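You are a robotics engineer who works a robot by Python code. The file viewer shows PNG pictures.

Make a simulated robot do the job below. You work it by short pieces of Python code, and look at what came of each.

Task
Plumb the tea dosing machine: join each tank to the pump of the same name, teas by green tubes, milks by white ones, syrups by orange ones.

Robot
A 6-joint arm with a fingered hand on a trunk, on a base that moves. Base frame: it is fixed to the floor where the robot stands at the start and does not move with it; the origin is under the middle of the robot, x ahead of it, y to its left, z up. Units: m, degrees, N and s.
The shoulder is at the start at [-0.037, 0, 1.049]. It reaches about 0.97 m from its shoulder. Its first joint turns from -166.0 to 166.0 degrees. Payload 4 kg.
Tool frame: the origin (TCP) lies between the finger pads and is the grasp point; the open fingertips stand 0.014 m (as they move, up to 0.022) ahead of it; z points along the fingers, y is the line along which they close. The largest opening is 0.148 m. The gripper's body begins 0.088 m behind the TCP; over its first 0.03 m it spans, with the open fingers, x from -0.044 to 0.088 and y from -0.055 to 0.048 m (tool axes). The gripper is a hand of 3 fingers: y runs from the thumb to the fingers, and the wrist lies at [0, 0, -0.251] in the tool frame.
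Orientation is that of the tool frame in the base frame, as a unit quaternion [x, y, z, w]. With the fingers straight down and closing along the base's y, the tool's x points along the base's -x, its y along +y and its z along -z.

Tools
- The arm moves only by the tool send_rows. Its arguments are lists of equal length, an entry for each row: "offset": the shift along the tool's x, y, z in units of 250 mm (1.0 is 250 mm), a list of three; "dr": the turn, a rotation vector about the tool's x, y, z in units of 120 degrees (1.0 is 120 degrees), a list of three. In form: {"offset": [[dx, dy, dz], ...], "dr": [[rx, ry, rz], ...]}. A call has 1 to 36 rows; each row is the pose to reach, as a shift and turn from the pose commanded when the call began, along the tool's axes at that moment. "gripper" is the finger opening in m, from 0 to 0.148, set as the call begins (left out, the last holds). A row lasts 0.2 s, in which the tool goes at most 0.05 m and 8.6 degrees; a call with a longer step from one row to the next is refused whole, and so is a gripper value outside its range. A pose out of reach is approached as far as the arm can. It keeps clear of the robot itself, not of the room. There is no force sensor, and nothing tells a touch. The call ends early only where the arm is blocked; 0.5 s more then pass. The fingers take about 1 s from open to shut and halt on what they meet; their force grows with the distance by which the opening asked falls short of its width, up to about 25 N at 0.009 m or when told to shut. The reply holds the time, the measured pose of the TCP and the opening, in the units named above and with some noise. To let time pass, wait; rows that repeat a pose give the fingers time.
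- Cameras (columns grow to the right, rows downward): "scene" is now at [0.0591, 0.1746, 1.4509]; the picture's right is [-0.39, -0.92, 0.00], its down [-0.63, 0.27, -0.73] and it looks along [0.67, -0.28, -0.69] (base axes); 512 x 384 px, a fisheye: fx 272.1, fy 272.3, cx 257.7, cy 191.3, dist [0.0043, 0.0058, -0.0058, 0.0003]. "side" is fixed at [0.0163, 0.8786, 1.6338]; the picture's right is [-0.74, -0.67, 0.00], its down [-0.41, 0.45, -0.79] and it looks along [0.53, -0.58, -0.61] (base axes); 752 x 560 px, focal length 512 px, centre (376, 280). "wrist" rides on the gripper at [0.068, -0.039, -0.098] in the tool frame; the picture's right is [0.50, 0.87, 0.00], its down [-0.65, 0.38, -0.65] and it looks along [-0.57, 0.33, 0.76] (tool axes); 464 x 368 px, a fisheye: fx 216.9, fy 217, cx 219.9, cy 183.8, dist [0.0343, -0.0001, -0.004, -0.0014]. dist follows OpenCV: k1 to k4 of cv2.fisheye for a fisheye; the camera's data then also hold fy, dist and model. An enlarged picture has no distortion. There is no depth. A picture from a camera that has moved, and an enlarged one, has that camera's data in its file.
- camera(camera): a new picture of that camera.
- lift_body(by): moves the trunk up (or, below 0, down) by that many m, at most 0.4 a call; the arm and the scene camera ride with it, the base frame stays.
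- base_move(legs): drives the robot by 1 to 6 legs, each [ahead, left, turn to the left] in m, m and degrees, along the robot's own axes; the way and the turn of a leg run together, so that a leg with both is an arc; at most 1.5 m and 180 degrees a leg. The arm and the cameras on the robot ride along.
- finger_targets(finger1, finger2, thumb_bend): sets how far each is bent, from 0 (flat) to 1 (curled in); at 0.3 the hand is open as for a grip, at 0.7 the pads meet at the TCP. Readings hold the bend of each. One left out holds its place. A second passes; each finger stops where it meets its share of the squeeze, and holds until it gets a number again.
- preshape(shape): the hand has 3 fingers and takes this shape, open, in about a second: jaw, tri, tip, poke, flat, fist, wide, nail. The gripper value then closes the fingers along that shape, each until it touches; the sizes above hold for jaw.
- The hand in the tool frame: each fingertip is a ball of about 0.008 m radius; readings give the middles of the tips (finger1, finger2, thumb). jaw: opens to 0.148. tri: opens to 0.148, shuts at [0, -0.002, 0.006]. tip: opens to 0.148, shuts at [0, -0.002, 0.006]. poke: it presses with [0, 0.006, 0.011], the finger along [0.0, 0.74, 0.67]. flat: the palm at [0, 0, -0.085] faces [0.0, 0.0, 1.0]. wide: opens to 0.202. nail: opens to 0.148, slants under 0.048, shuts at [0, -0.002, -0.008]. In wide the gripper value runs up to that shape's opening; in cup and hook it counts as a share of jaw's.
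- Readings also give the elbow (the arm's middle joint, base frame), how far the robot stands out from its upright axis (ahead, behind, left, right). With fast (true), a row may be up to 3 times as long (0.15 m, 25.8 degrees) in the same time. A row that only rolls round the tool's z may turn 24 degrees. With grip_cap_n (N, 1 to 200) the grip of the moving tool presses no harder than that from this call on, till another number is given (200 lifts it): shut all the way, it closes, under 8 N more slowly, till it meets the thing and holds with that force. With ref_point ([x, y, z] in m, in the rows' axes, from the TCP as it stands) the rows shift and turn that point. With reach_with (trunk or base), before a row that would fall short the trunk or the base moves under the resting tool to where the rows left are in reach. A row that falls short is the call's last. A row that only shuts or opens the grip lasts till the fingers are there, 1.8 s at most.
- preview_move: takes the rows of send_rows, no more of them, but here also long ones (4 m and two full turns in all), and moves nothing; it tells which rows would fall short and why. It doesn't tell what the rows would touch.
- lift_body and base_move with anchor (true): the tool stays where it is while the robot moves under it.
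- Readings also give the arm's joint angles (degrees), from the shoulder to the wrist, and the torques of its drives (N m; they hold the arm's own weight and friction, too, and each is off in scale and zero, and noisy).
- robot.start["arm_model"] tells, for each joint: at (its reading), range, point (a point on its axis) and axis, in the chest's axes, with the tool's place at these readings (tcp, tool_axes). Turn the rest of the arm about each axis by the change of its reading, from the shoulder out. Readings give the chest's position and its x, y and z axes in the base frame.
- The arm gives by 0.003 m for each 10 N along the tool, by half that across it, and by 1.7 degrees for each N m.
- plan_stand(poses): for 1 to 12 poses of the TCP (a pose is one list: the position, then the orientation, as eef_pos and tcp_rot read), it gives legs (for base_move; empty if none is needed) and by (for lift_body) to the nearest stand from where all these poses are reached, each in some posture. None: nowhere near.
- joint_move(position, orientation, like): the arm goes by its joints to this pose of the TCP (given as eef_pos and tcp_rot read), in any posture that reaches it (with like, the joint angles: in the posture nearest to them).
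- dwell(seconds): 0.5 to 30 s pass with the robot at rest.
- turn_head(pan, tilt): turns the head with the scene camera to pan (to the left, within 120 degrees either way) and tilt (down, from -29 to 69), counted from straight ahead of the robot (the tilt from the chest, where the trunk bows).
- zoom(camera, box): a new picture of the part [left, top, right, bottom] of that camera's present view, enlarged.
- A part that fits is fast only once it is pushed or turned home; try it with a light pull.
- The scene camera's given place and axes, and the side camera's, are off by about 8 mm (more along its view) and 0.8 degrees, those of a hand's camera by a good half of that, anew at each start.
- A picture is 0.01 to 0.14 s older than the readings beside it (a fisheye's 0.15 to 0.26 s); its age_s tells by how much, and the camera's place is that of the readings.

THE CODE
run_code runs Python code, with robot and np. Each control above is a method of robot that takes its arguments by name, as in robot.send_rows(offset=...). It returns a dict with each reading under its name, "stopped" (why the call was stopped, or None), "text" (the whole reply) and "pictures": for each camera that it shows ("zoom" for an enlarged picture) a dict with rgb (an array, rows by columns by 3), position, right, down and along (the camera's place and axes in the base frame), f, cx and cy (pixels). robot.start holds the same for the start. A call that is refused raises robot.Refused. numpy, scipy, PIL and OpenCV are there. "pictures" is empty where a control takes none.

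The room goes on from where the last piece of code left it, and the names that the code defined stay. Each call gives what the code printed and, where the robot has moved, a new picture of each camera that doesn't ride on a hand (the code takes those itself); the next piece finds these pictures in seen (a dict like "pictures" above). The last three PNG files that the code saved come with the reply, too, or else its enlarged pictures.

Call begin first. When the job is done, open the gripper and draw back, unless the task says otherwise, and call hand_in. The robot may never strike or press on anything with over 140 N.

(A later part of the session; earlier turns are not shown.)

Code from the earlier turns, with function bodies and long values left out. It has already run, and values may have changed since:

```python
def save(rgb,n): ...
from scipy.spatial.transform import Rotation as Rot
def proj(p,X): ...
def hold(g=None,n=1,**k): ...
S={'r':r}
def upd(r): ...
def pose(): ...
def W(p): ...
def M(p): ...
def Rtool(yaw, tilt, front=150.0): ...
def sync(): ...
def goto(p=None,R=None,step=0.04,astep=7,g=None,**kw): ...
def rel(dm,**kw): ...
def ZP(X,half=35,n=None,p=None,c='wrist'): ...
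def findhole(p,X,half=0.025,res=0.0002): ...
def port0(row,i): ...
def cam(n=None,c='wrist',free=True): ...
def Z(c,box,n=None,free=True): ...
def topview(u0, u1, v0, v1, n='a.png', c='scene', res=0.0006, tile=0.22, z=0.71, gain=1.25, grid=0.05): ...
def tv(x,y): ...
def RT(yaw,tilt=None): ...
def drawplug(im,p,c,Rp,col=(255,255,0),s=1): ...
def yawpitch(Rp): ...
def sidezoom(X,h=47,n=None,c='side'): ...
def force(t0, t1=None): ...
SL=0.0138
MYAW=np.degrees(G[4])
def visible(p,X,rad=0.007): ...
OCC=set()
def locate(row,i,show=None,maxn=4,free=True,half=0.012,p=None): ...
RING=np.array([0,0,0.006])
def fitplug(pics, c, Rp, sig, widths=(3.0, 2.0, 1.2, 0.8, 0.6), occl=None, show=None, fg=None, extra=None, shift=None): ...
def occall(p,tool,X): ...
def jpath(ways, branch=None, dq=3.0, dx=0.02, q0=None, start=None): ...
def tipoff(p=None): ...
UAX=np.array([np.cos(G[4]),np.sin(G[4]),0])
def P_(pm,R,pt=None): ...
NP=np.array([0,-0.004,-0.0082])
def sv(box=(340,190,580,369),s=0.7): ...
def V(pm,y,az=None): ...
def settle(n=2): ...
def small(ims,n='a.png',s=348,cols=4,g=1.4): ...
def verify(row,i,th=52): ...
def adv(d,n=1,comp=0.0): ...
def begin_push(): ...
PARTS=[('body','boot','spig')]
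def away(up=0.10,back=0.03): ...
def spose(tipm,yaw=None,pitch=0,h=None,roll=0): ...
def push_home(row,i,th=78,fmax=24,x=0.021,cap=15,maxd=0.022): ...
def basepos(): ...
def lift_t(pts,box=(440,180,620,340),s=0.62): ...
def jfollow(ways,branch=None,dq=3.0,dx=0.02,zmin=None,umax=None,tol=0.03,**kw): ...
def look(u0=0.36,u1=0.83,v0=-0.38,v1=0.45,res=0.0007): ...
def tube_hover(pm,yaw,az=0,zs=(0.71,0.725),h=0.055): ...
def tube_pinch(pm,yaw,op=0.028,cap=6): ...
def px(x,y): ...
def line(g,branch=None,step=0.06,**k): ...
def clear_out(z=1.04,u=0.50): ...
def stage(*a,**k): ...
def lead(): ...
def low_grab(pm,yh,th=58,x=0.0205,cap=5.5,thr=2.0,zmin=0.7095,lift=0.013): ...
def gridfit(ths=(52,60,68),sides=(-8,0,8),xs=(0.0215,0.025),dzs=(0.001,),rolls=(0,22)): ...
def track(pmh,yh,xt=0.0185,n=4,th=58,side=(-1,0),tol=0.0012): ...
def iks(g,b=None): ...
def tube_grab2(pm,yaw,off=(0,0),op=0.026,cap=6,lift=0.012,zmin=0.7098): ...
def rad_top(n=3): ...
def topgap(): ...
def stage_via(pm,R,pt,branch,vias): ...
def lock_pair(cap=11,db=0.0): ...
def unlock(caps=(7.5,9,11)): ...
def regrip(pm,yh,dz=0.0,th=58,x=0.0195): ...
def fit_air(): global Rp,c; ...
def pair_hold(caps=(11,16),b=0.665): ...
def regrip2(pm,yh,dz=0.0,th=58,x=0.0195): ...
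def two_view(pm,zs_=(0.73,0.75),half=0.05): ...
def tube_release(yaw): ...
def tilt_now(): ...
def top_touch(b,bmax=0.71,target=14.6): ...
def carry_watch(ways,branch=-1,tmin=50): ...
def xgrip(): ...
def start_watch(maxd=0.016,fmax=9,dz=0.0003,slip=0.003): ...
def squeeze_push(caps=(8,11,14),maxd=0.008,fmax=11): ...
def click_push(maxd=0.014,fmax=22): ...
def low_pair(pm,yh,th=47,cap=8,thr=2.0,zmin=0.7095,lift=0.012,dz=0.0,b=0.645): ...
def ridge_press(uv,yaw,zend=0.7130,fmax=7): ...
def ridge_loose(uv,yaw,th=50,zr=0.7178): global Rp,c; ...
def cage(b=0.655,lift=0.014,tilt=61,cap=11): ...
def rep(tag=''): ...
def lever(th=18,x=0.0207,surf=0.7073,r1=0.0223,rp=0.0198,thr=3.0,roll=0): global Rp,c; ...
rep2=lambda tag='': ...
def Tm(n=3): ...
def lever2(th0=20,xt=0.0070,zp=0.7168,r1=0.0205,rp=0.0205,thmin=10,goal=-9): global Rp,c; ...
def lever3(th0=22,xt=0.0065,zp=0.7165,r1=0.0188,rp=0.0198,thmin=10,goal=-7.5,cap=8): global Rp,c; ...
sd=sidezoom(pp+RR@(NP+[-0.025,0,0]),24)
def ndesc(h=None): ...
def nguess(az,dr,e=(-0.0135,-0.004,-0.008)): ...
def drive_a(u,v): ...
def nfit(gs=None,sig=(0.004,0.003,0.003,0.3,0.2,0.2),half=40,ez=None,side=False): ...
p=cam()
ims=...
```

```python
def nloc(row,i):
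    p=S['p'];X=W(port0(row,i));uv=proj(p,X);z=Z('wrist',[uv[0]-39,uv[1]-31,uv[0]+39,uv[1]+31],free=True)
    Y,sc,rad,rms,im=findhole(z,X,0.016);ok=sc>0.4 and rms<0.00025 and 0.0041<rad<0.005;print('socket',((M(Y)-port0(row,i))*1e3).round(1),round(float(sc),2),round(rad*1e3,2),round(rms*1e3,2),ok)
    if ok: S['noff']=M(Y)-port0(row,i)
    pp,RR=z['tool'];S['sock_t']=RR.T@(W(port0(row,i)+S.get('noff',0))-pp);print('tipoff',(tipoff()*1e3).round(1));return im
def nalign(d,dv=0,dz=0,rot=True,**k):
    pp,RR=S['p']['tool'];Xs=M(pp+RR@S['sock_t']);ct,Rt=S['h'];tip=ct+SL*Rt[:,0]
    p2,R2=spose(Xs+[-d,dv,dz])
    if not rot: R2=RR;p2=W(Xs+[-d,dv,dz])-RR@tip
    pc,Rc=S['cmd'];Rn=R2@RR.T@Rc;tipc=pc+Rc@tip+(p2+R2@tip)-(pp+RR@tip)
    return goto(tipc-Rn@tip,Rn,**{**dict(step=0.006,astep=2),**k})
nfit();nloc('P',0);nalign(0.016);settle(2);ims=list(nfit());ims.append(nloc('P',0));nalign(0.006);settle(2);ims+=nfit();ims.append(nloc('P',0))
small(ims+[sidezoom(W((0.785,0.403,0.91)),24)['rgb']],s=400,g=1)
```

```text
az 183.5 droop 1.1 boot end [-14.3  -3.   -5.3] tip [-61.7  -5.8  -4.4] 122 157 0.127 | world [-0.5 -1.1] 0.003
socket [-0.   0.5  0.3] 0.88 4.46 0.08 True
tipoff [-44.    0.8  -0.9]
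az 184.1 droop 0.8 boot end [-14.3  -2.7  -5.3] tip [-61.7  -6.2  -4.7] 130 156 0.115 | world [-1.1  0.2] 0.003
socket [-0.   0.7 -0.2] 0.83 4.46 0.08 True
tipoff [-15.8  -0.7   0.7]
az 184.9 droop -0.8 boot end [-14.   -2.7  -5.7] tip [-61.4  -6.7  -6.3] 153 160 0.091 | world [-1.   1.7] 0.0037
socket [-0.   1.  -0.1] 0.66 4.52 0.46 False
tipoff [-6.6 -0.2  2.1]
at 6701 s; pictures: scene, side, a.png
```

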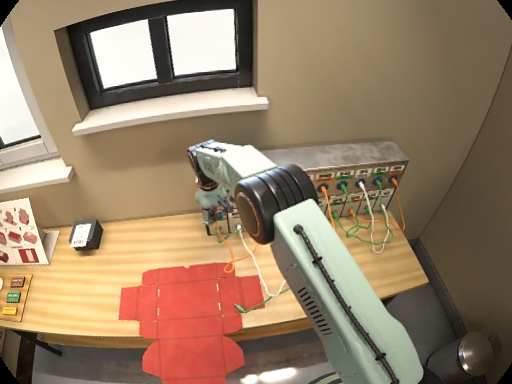

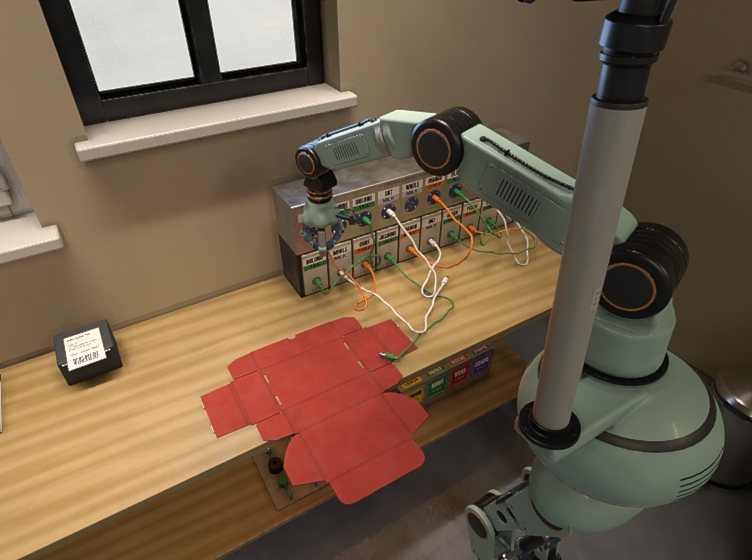

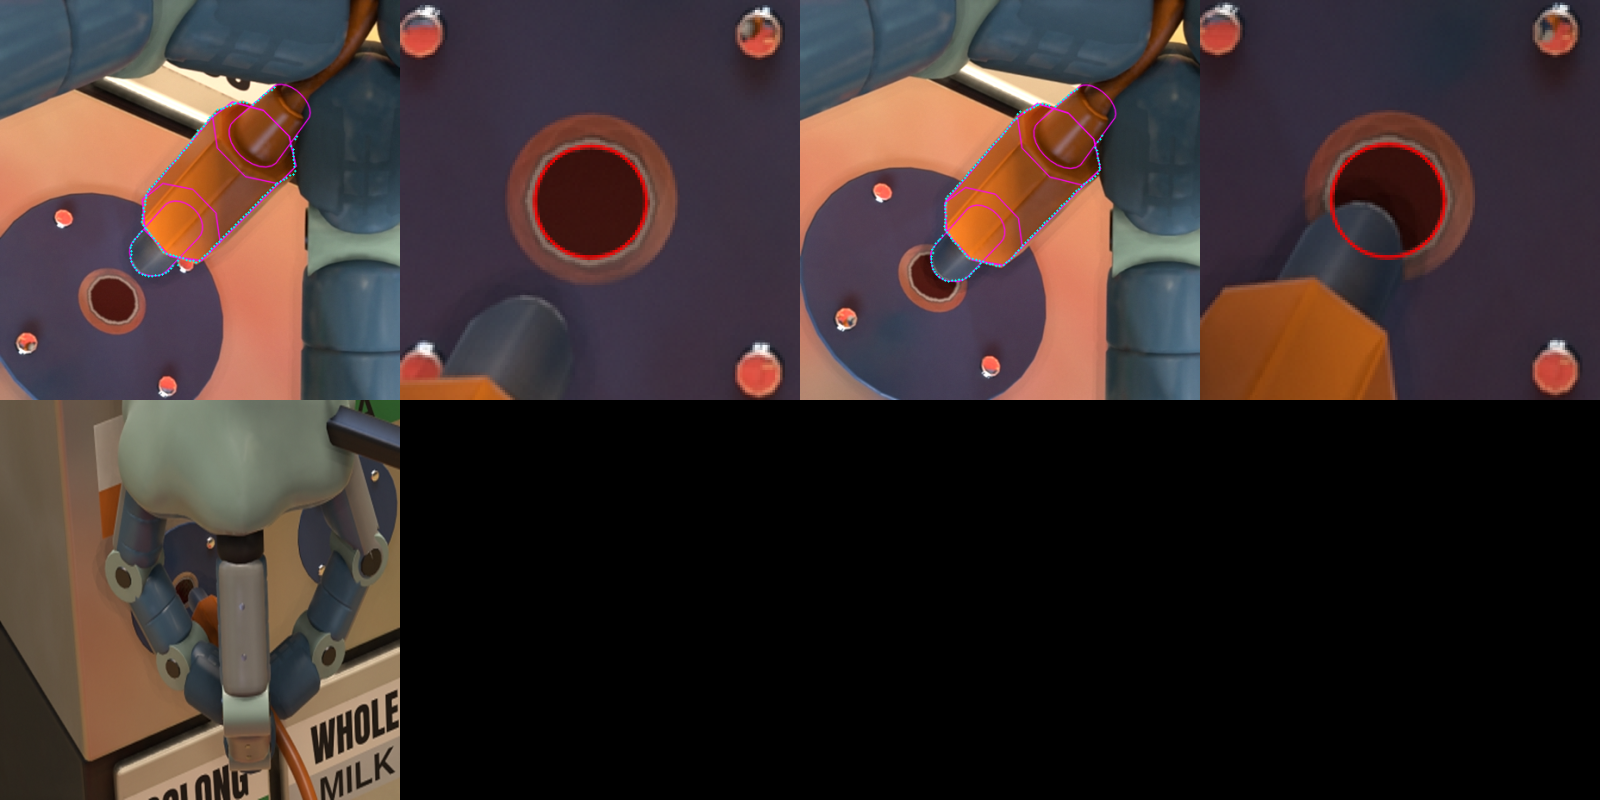

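```python
nfit();nalign(0.003);settle(2);ims=list(nfit());pp,RR=S['p']['tool'];S['sock_t']=RR.T@(W(port0('P',0)+S['noff'])-pp);print(tipoff()*1e3)
def sideover(row,i,h=12):
    X=W(port0(row,i)+S.get('noff',0));sd=sidezoom(X-W(UAX)*0.008,h);Y,sc,rad,rms,_=findhole(sd,X,0.012);print('side hole',((M(Y)-M(X))*1e3).round(1),round(float(sc),2),rad,rms)
    sd=dict(sd);sd['position']=sd['position']+(X-Y);im=np.ascontiguousarray(sd['rgb'].copy());pp,RR=S['p']['tool'];drawplug(im,sd,pp+RR@S['h'][0],RR@S['h'][1],(255,0,255));return im
ims.append(sideover('P',0));small(ims,s=560,g=1.3)
```

```text
az 184.8 droop -0.7 boot end [-14.1  -2.7  -5.7] tip [-61.4  -6.7  -6.3] 152 160 0.085 | world [-1.   1.6] 0.0037
az 185.1 droop -1.0 boot end [-13.9  -2.7  -5.8] tip [-61.2  -6.9  -6.6] 158 161 0.09 | world [-0.5  0.2] 0.0037
[-1.8551 -0.765  -0.9483]
side hole [-0.  -1.1  0.2] 0.86 0.004143841232985814 0.0005609885775230758
at 6702 s; pictures: scene, side, a.png
```

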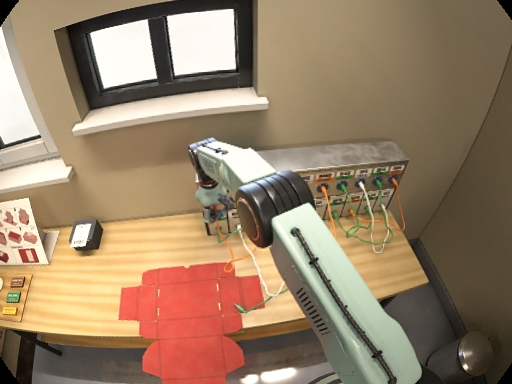

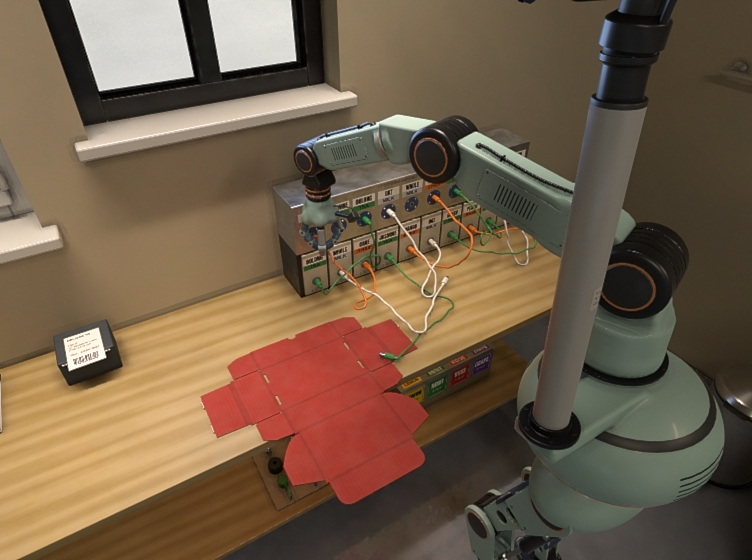

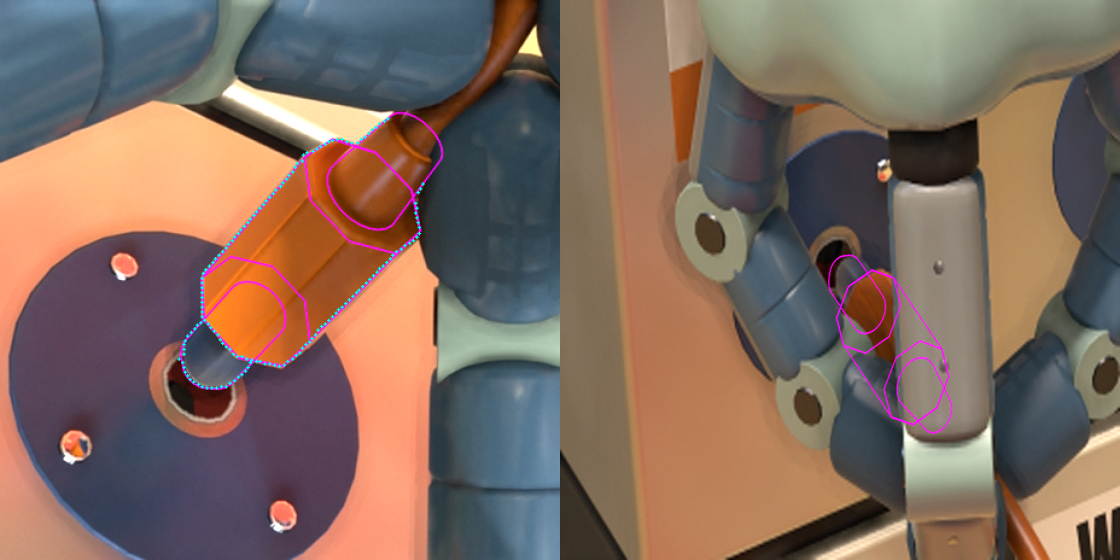

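```python
def npush(row,i,maxd=0.012,fmax=7,comp=0.0002):
    begin_push();ims=[];a0=S['h'][1][:,0].copy()
    while S['tot']<maxd-1e-6:
        F=adv(0.002,comp=comp);ims+=nfit(sig=(0.002,0.0015,0.0015,0.3,0.1,0.1));pp,RR=S['p']['tool'];S['sock_t']=RR.T@(W(port0(row,i)+S['noff'])-pp)
        an=np.degrees(np.arccos(min(1,a0@S['h'][1][:,0])));print('    ',S['log'][-1],'tip',(tipoff()*1e3).round(1),'bent %.1f'%an)
        if -F[0]>fmax or an>9: break
    return ims
rel((0,0.0008,0.0007));settle(1)
ims=npush('P',0,maxd=0.010);small(ims+[sidezoom(W((0.795,0.403,0.915)),16)['rgb']],s=400,g=1.1)
```

```text
az 186.8 droop -3.9 boot end [-13.5  -2.2  -5. ] tip [-60.6  -7.8  -8.3] 149 166 0.086 | world [-2.2  3.1] 0.0037
     (2, 3.6, -0.0, -0.2, 0.1) tip [-0.6 -1.2  2. ] bent 3.3
az 186.3 droop -2.9 boot end [-13.6  -2.4  -5.3] tip [-60.8  -7.6  -7.7] 150 165 0.078 | world [-1.7  2.1] 0.0037
     (4, 4.7, 0.1, 0.1, -0.3) tip [ 1.4 -0.9  1. ] bent 2.2
az 186.4 droop -2.9 boot end [-13.6  -2.3  -5.4] tip [-60.7  -7.6  -7.7] 150 166 0.076 | world [-1.8  2. ] 0.0037
     (6, 6.7, -0.0, -0.1, -0.2) tip [ 3.5 -0.2  0.6] bent 2.2
az 185.5 droop -0.8 boot end [-13.4  -2.7  -5.4] tip [-60.7  -7.2  -6. ] 145 160 0.088 | world [-0.9 -0. ] 0.0037
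     (8, 7.4, -1.3, -0.2, -0.4) tip [ 4.9 -0.4 -0.4] bent 0.4
az 185.4 droop -1.9 boot end [-13.   -2.5  -5.2] tip [-60.2  -6.9  -6.8] 141 161 0.1 | world [-0.9  1.1] 0.003
     (10, 8.3, -2.6, -0.5, -0.9) tip [ 5.7 -0.2  0.2] bent 1.0
at 6708 s; pictures: scene, side, a.png
```

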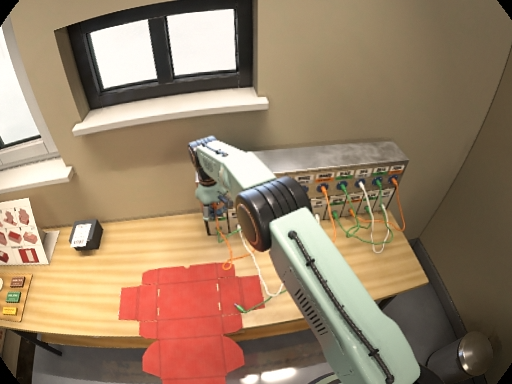

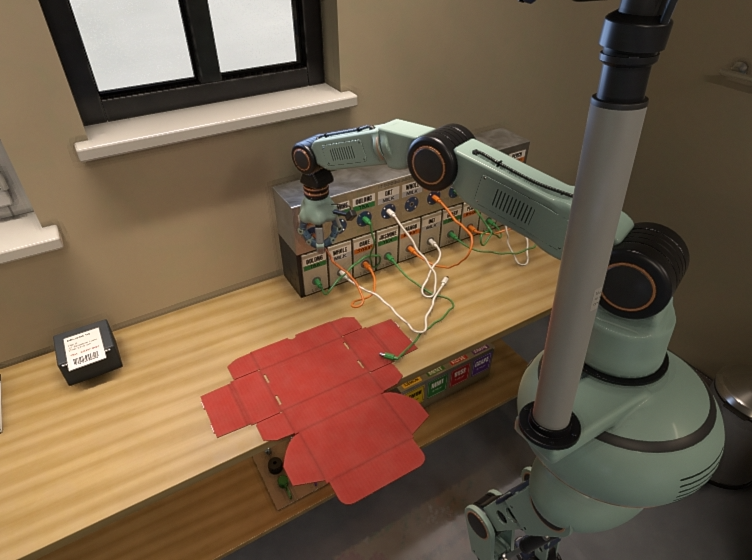

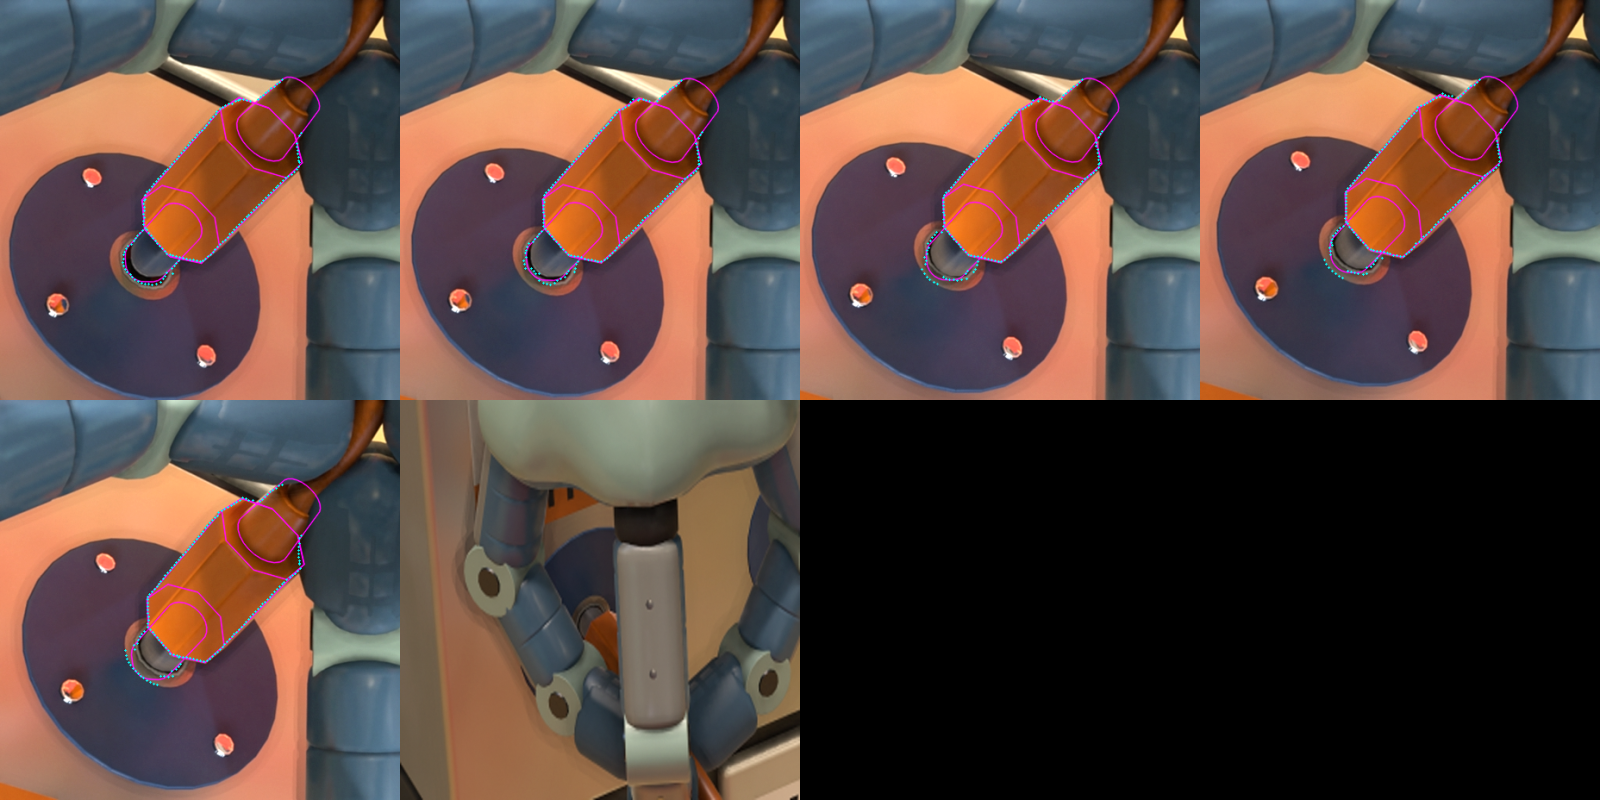

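```python
def nmore(row,i,maxd=0.008,fmax=7,comp=0.0002,anmax=7):
    ims=[];a0=S['h'][1][:,0].copy();t1=S['tot'];PARTS[0]=('body','boot')
    try:
        while S['tot']<t1+maxd-1e-6:
            F=adv(0.002,comp=comp);ims+=nfit(sig=(0.002,0.0015,0.0015,0.3,0.1,0.1));pp,RR=S['p']['tool'];S['sock_t']=RR.T@(W(port0(row,i)+S['noff'])-pp)
            an=np.degrees(np.arccos(min(1,a0@S['h'][1][:,0])));print('    ',S['log'][-1],'tip',(tipoff()*1e3).round(1),'bent %.1f'%an)
            if -F[0]>fmax or an>anmax: break
    finally: PARTS[0]=('body','boot','spig')
    return ims
ims=nmore('P',0,maxd=0.006,fmax=6);small(ims+[sidezoom(W((0.795,0.403,0.915)),16)['rgb']],s=400,g=1.1)
```

```text
az 184.0 droop 1.2 boot end [-13.8  -2.8  -5.5] tip [-61.1  -6.1  -4.6] 121 128 0.065 | world [ 0.5 -2. ] 0.003
     (12, 10.3, -2.8, -0.4, -0.6) tip [ 8.8  1.  -2.1] bent 3.4
az 185.0 droop 0.3 boot end [-13.6  -2.7  -5.5] tip [-60.9  -6.8  -5.2] 121 130 0.064 | world [-0.4 -1.1] 0.003
     (14, 12.0, -3.7, -0.3, -0.7) tip [10.3  0.3 -1.8] bent 2.3
az 184.5 droop 0.5 boot end [-13.4  -2.7  -5.5] tip [-60.7  -6.4  -5.1] 116 128 0.06 | world [ 0.1 -1.3] 0.003
     (16, 13.7, -7.7, -0.1, -0.3) tip [11.3  0.4 -1.9] bent 2.6
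at 6710 s; pictures: scene, side, a.png
```

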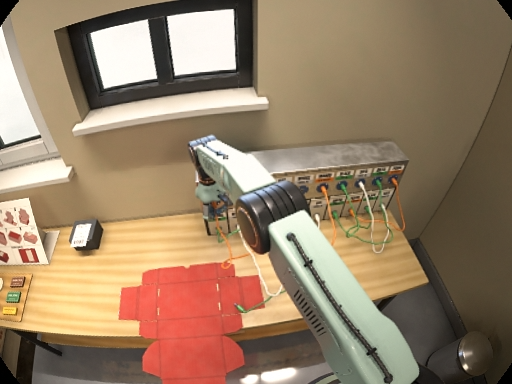

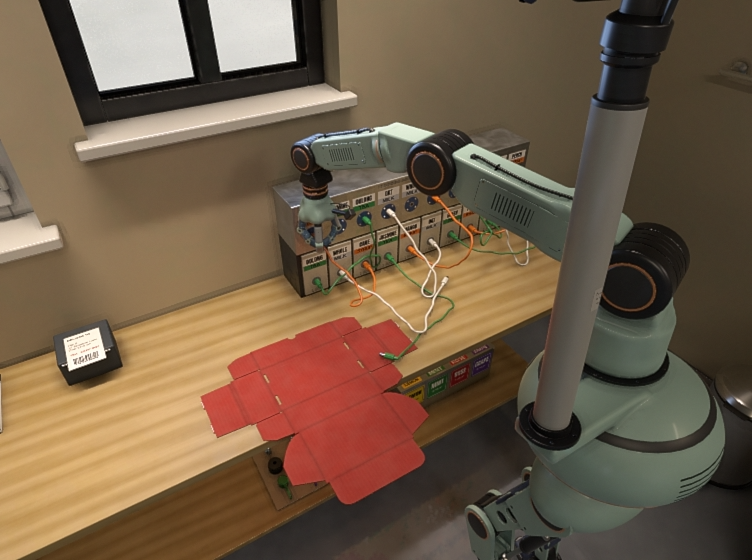

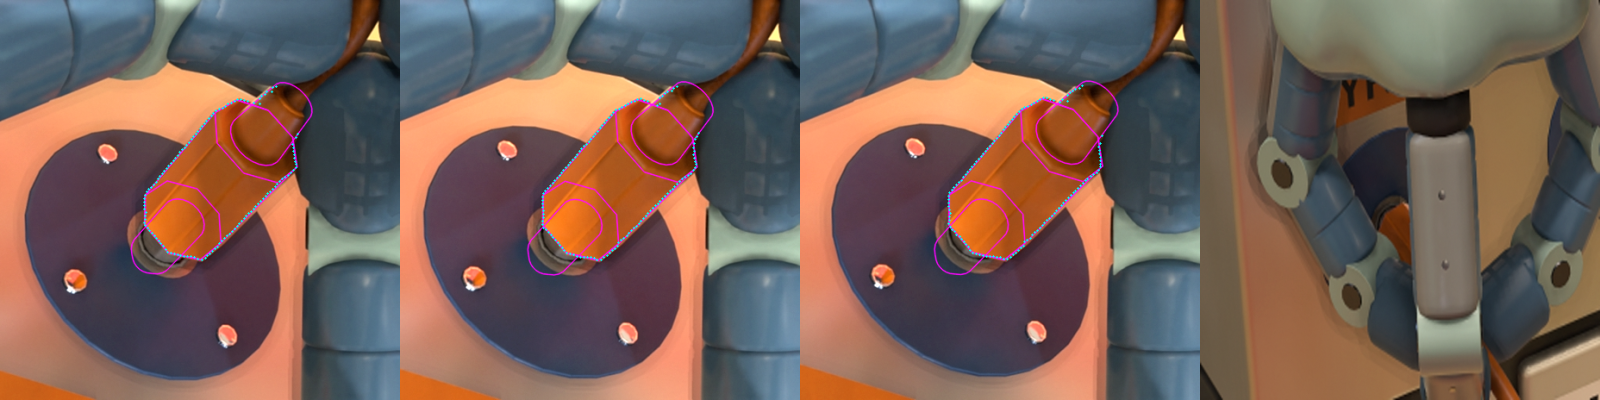

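```python
def nrelease(row,i):
    ims=[];X=W(port0(row,i));F=force(S['t0']);rel(UAX*max(-0.004,F[0]*0.00035),step=0.003);upd(hold(n=1))
    for w,d in[(0.013,0.007),(0.027,0.010),(0.046,0.004)]:
        upd(hold(w,n=3));rel(-UAX*d,step=0.004);upd(hold(n=1));print(w,force(S['t0']).round(1))
    ims.append(ZP(X-W(UAX)*0.04,80)['rgb'])
    for k in range(2): rel((-0.004,0,0.014),step=0.005);upd(hold(n=1));print(force(S['t0']).round(1))
    ims.append(ZP(X-W(UAX)*0.04,80)['rgb']);ims.append(sidezoom(X-W(UAX)*0.04,30)['rgb']);return ims
small(nrelease('P',0),s=464,g=1.1)
```

```text
0.013 [-0.1 -0.6  0.2]
0.027 [0.  0.  0.3]
0.046 [-0.1  0.1  0.5]
[ 0.1 -0.1  0.9]
[-0.3 -0.   1.2]
at 6721 s; pictures: scene, side, a.png
```

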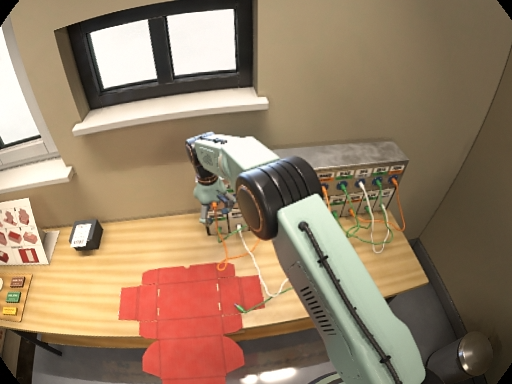

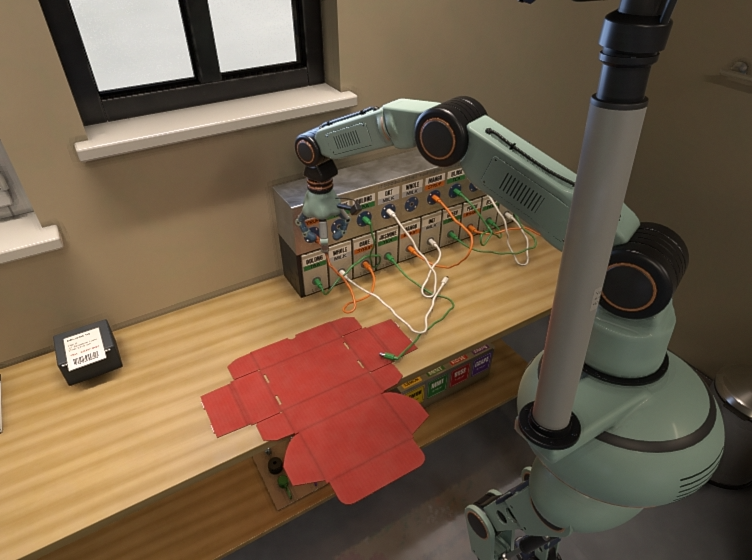

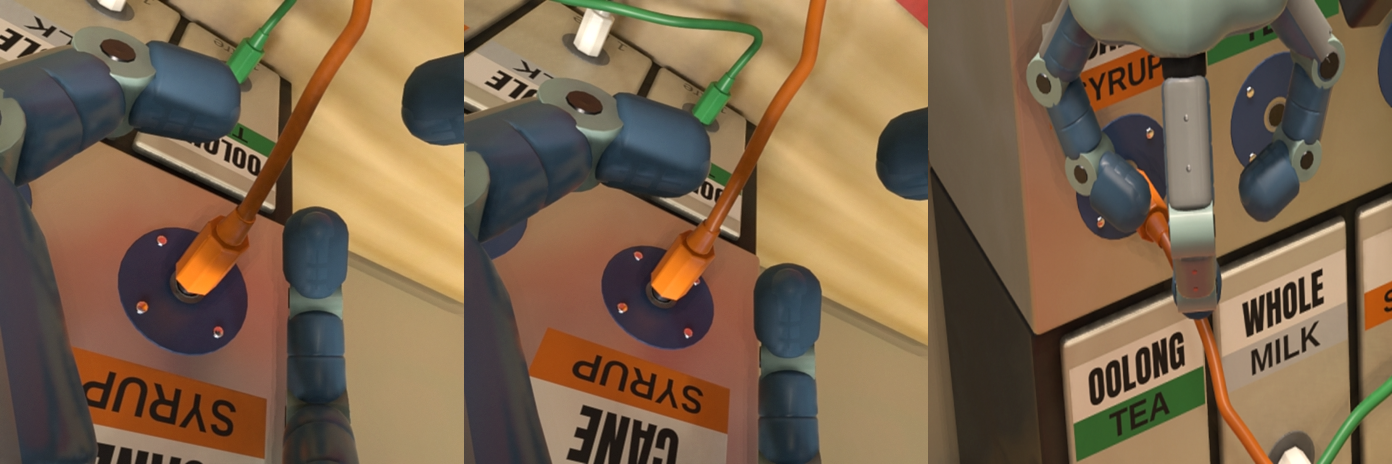

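```python
X=port0('P',0)
for th in (52,78): print(iks(P_(X-UAX*0.03,RT(0,th),RING)))
rel((-0.03,0,0.04),step=0.015);clear_out();upd(robot.preshape(shape='jaw'));upd(hold(0.046,n=1))
stage(X,RT(MYAW,52),RING,-1);line(P_(X+[-0.07,0,0.05],RT(MYAW,52),RING),-1);settle(1)
c,Rq=verify('P',0);small(S['ims']+[sidezoom(W(X)-W(UAX)*0.04,30)['rgb']],s=464,g=1.1)
```

```text
[[-26, 51, 0, 94, 49, -29, 29], [-26, 51, 0, 95, -130, 29, -151]]
[[-28, 62, 0, 97, 31, -65, 49], [-28, 62, 0, 97, -149, 65, -131]]
body front to face 5.7 mm v,z [ 0.7 -0.6] [-0.   2.3] {'x': [-2.7, 0.6, -1.1, -8.7, -2.3, 0.1], 'inl': 128, 'n': 132, 'mad': 0.087}
at 6740 s; pictures: scene, side, a.png
```

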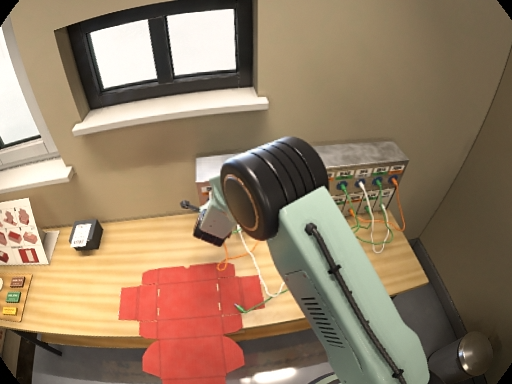

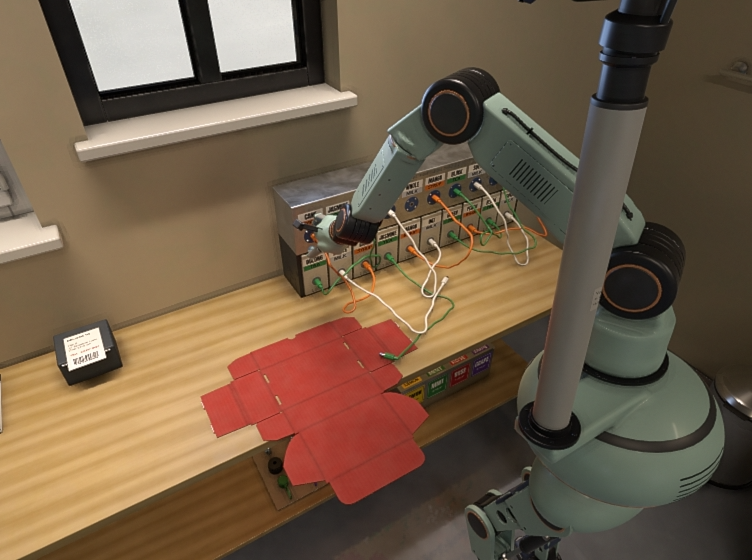

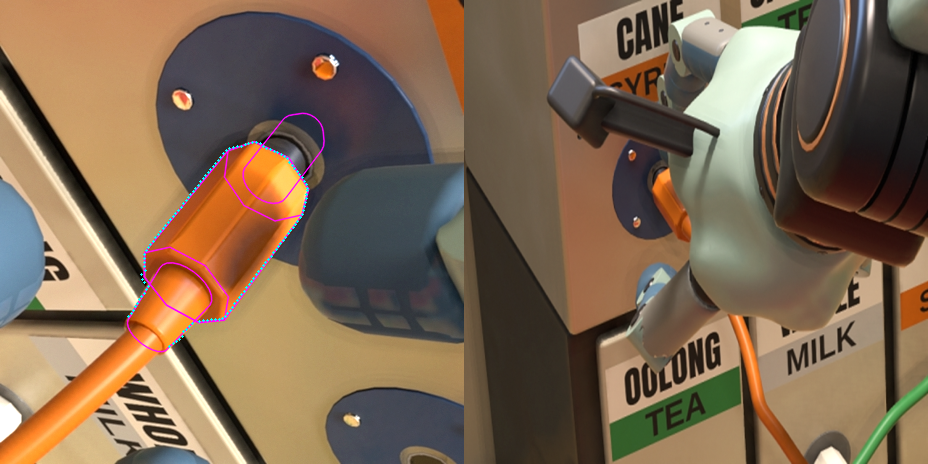

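```python
ims=push_home('P',0);c,Rq=verify('P',0);ims+=S['ims'];d=(W(port0('P',0))-c)@W(UAX);print(d,S['sinl'])
if d<0.0012 and S['sinl']>70: OCC.add(('P',0));print('HOME')
small(ims,s=464,g=1.1)
```

```text
[0.8 1.6 0. ] [[-6.8, -12.9, 5.5], [-6.1, 11.3, 6.2], [11.9, -1.0, 5.2]]
click False [(0, 0.2, 0.5, 1.7, 0.1), (2, 2.3, -3.0, 0.5, 0.2), (4, 2.3, -6.4, 1.4, -0.5), (6, 2.7, -9.9, -0.1, 0.2), (8, 5.0, -11.6, 0.2, -0.2), (10, 7.2, -10.9, 0.2, 1.0), (12, 8.3, -11.6, -0.1, 0.9), (14, 8.5, -15.5, -0.0, 1.1), (16, 10.4, -18.9, 0.4, 1.4), (18, 10.8, -20.9, 0.4, 2.4), (20, 11.3, -22.9, 0.7, 3.4), (22, 13.3, -23.7, -0.6, 1.9)] [[-9.7, -12.3, 5.0], [-5.7, 10.1, 5.5], [8.9, 0.3, 2.3]]
body front to face -0.4 mm v,z [0.3 0.3] [-1.3 -0.9] {'x': [3.4, 0.6, 0.5, -12.1, 1.1, -1.0], 'inl': 129, 'n': 128, 'mad': 0.087}
-0.00036626473903344554 129
HOME
at 6766 s; pictures: scene, side, a.png
```

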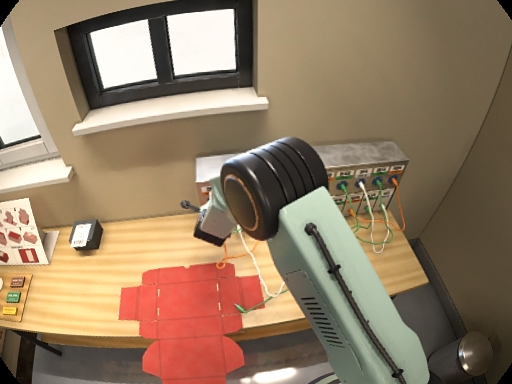

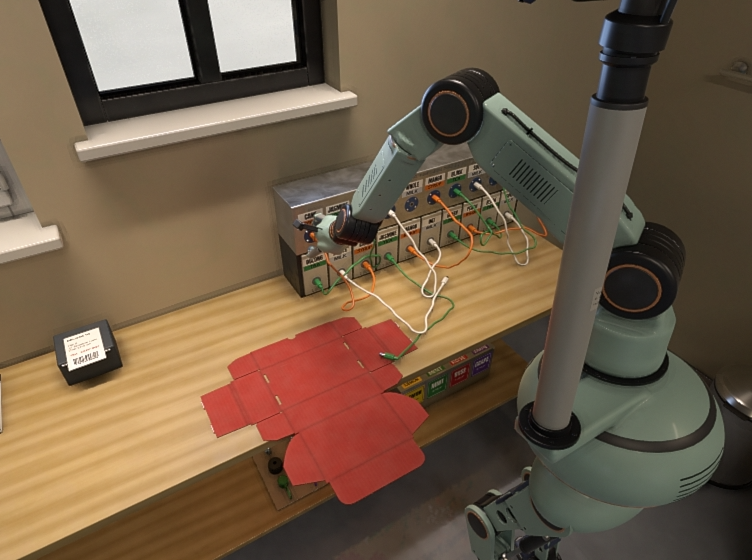

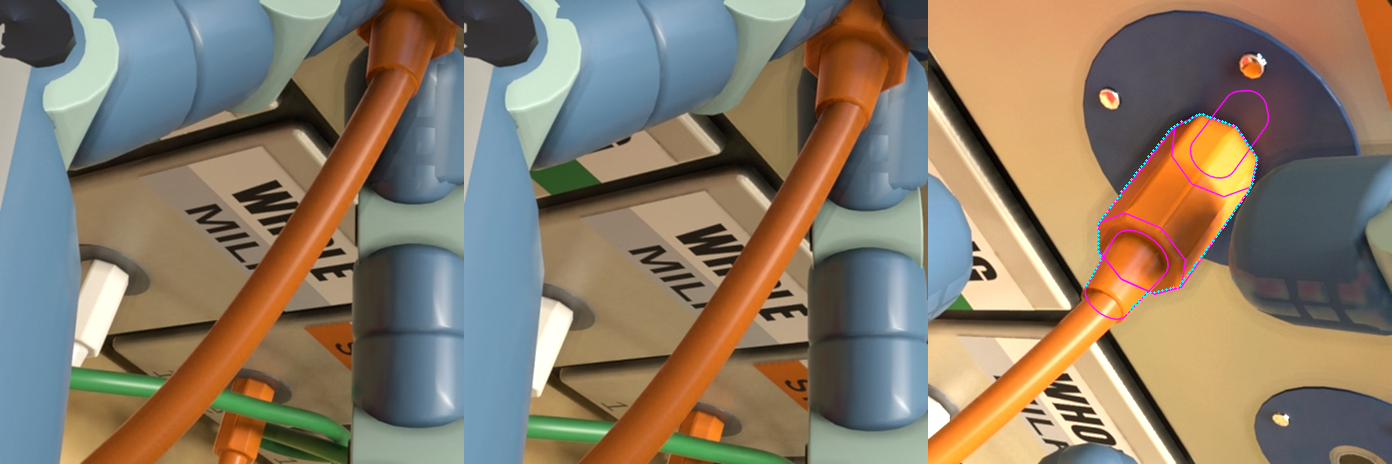

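```python
away(0.10,0.07);look(0.40,0.83,-0.15,0.53,res=0.0006)
sd=sidezoom(W((0.68,0.17,0.78)),75);save(sd['rgb'],'b.png')
```

```text
Traceback (most recent call last):
  File "code462", line 1, in <module>
    away(0.10,0.07);look(0.40,0.83,-0.15,0.53,res=0.0006)
                    ~~~~^^^^^^^^^^^^^^^^^^^^^^^^^^^^^^^^^
  File "code233", line 38, in look
    clear_out();stage((0.48,-0.38,1.07),RT(0,15),np.zeros(3),1,z=1.07);settle();topview(u0,u1,v0,v1,res=res)
                ~~~~~^^^^^^^^^^^^^^^^^^^^^^^^^^^^^^^^^^^^^^^^^^^^^^^^^
  File "code277", line 23, in stage
    try: return _stage(*a,**k)
                ~~~~~~^^^^^^^^
  File "code268", line 8, in stage
    raise RuntimeError('no safe staging')
RuntimeError: no safe staging
at 6770 s; pictures: scene, side
```

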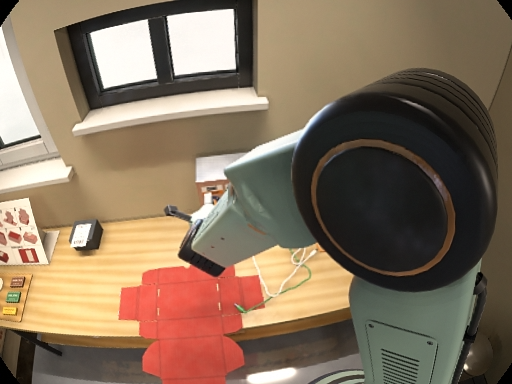

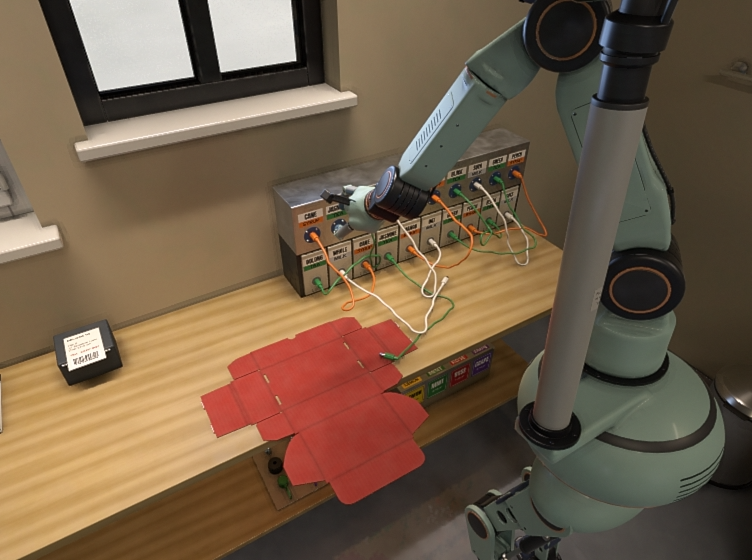

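```python
def look(u0=0.36,u1=0.83,v0=-0.38,v1=0.45,res=0.0007):
    clear_out();b,_=basepos();stage((0.48,b[1]-0.45,1.07),RT(0,15),np.zeros(3),1,z=1.07);settle();topview(u0,u1,v0,v1,res=res)
look(0.40,0.83,-0.15,0.53,res=0.0006)
sd=sidezoom(W((0.68,0.17,0.78)),75);save(sd['rgb'],'b.png')
```

```text
Traceback (most recent call last):
  File "code463", line 3, in <module>
    look(0.40,0.83,-0.15,0.53,res=0.0006)
    ~~~~^^^^^^^^^^^^^^^^^^^^^^^^^^^^^^^^^
  File "code463", line 2, in look
    clear_out();b,_=basepos();stage((0.48,b[1]-0.45,1.07),RT(0,15),np.zeros(3),1,z=1.07);settle();topview(u0,u1,v0,v1,res=res)
                              ~~~~~^^^^^^^^^^^^^^^^^^^^^^^^^^^^^^^^^^^^^^^^^^^^^^^^^^^^^
  File "code277", line 23, in stage
    try: return _stage(*a,**k)
                ~~~~~~^^^^^^^^
  File "code268", line 8, in stage
    raise RuntimeError('no safe staging')
RuntimeError: no safe staging
at 6770 s; pictures: none, as the robot has not moved
```

```python
print(S['r']['joint angles'],M(pose()[0]))
g=P_((0.48,-0.28,1.07),RT(0,15),np.zeros(3));print(iks(g))
try:
    path,Q=jpath([g],1,3.8,0.035);print(np.array([M(p) for p,R in path])[::3].round(3))
except Exception as e: print(e)
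for v in (0.40,0.3,0.1): print(v,iks(P_((0.55,v,1.06),RT(0,15),np.zeros(3))))
```

```text
[-37.5, 18.8, 0.0, 126.4, 65.1, -34.3, 22.3] [0.5994 0.4023 1.0603]
[[55, 30, 0, 87, 21, 53, -6]]
[[ 0.617  0.388  1.057]
 [ 0.664  0.335  1.052]
 [ 0.699  0.267  1.048]
 [ 0.719  0.186  1.046]
 [ 0.721  0.097  1.046]
 [ 0.702  0.002  1.048]
 [ 0.661 -0.092  1.051]
 [ 0.597 -0.181  1.057]
 [ 0.512 -0.258  1.066]]
0.4 [[-31, 17, 0, 109, -17, 38, 103]]
0.3 [[-19, 11, 0, 117, -12, 33, 88]]
0.1 [[10, 9, 0, 120, 7, 31, 45]]
at 6770 s; pictures: none, as the robot has not moved
```

```python
def look(u0=0.36,u1=0.83,v0=-0.38,v1=0.45,res=0.0007):
    clear_out();b,_=basepos();g=(0.48,b[1]-0.45,1.07)
    try: stage(g,RT(0,15),np.zeros(3),1,z=1.07)
    except RuntimeError:
        stage((0.55,M(S['cmd'][0])[1],1.07),RT(0,15),np.zeros(3),1,z=1.07);line(P_(g,RT(0,15),np.zeros(3)),1,step=0.12,dq=3.8,dx=0.04)
    settle();topview(u0,u1,v0,v1,res=res)
look(0.40,0.83,-0.15,0.53,res=0.0006)
sd=sidezoom(W((0.68,0.17,0.78)),75);save(sd['rgb'],'b.png')
```

```text
at 6779 s; pictures: scene, side, a.png, b.png
```

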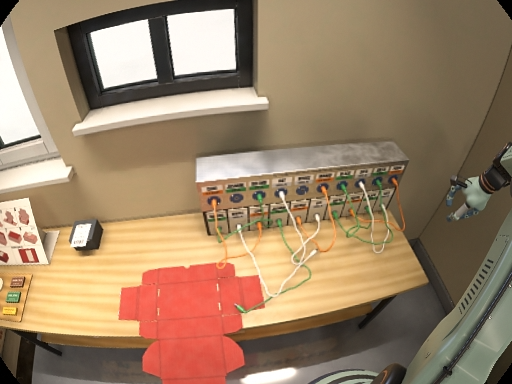

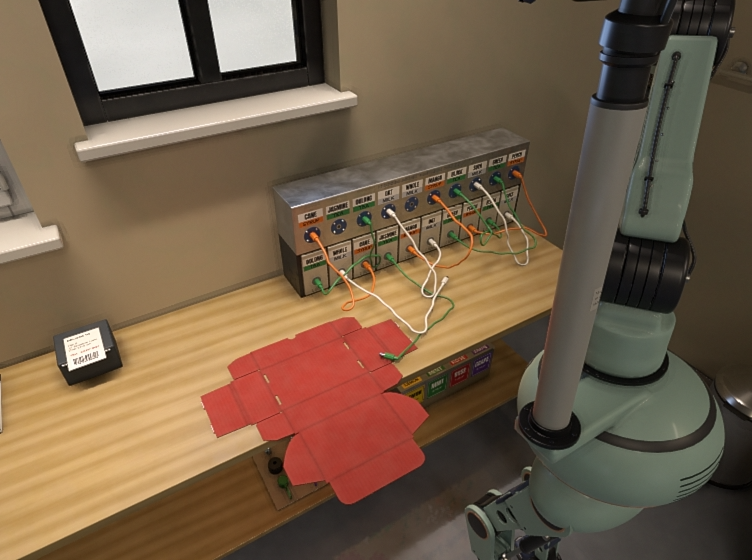

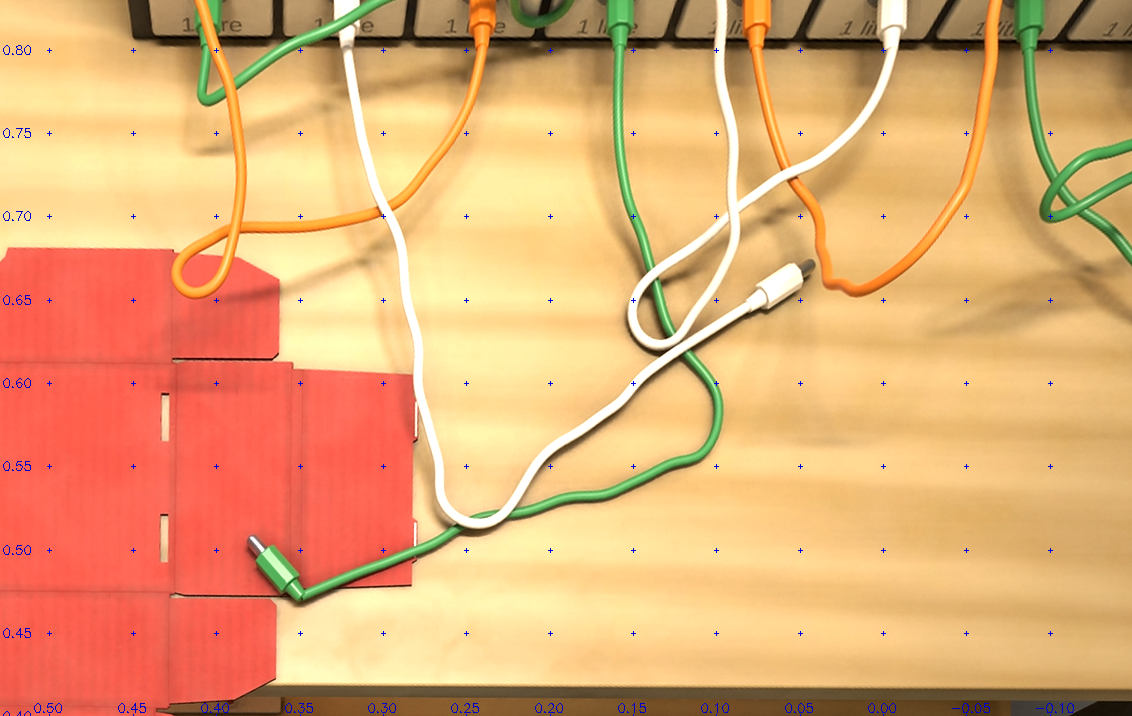

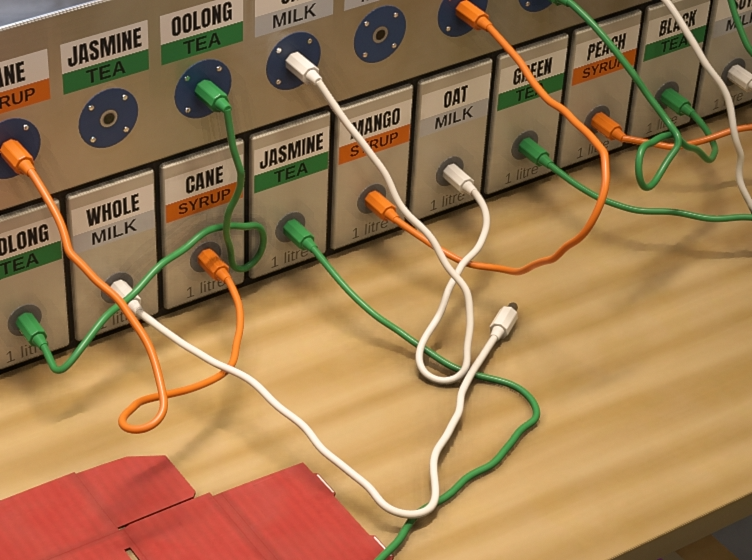

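```python
a=tv(565,441);b=tv(610,413);print(a,b,np.degrees(np.arctan2(*(b-a)[1::-1])))
pm=(a+b)/2;pm[2]=0.71;print(iks(V(pm,-58,120)))
tube_hover(pm,-58,az=120,zs=(0.7085,0.716),h=0.06);save(sv((380,200,560,380),1.0),'b.png');print(pm)
```

```text
[0.5654 0.191  0.71  ] [0.5822 0.164  0.71  ] -58.109208198154086
[[-1, 61, 0, 98, 0, 16, 29]]
[0.5738 0.1775 0.71  ]
at 6790 s; pictures: scene, side, a.png, b.png
```

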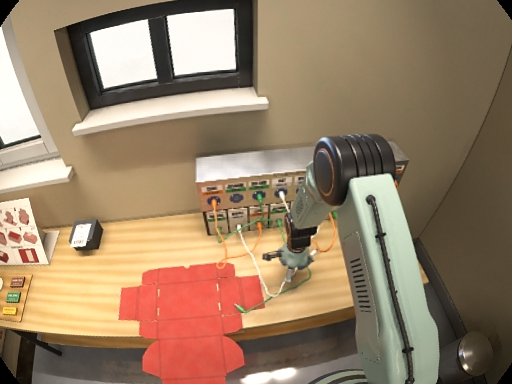

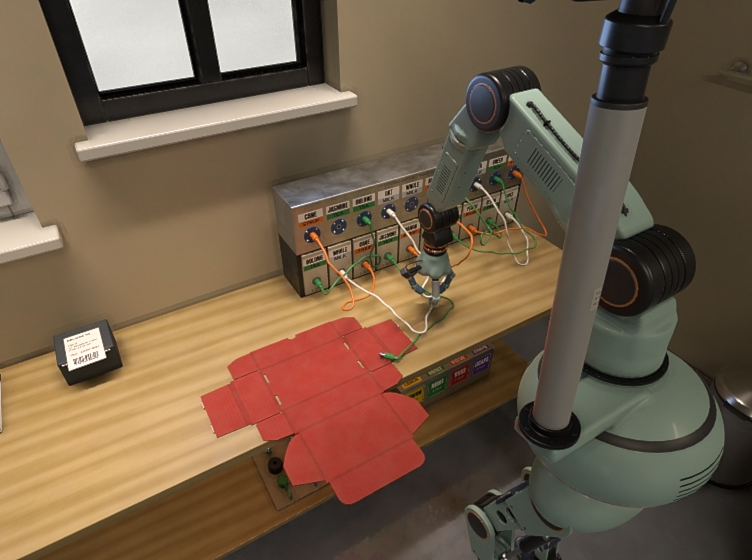

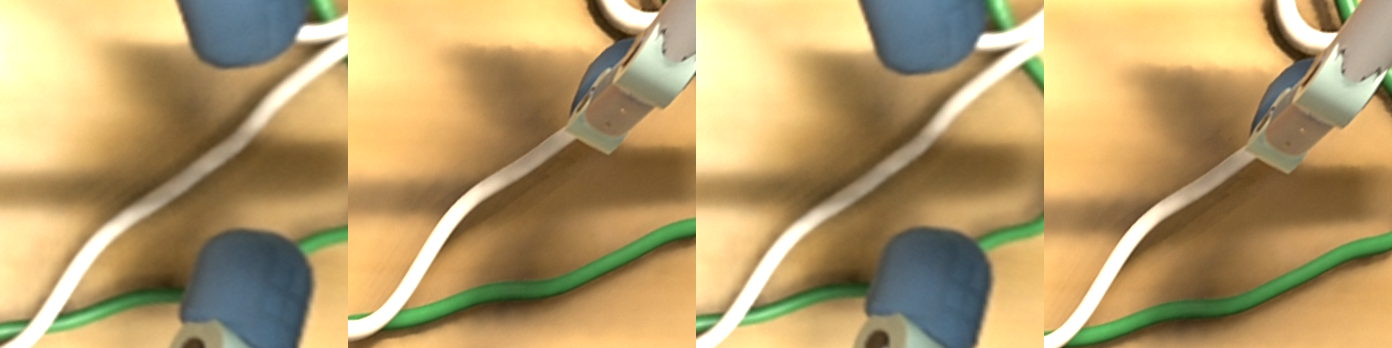

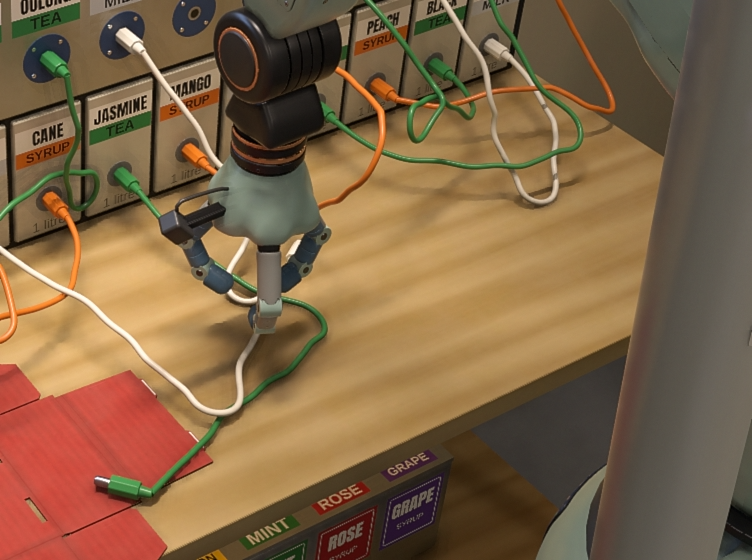

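```python
tube_pinch((0.5728,0.1772,0.7165),-58,op=0.028,cap=6)
if S['r']['width']>0.0015:
    lift_t([(0.568,0.183,0.726,-58),(0.548,0.205,0.728,-62),(0.52,0.215,0.728,-80),(0.503,0.215,0.726,-100)],box=(370,240,520,380),s=0.62)
```

```text
0.0 [[-4.7, -6.4, -7.0], [-4.0, 6.6, -7.6], [12.2, -0.2, -6.0]]
at 6796 s; pictures: scene, side
```

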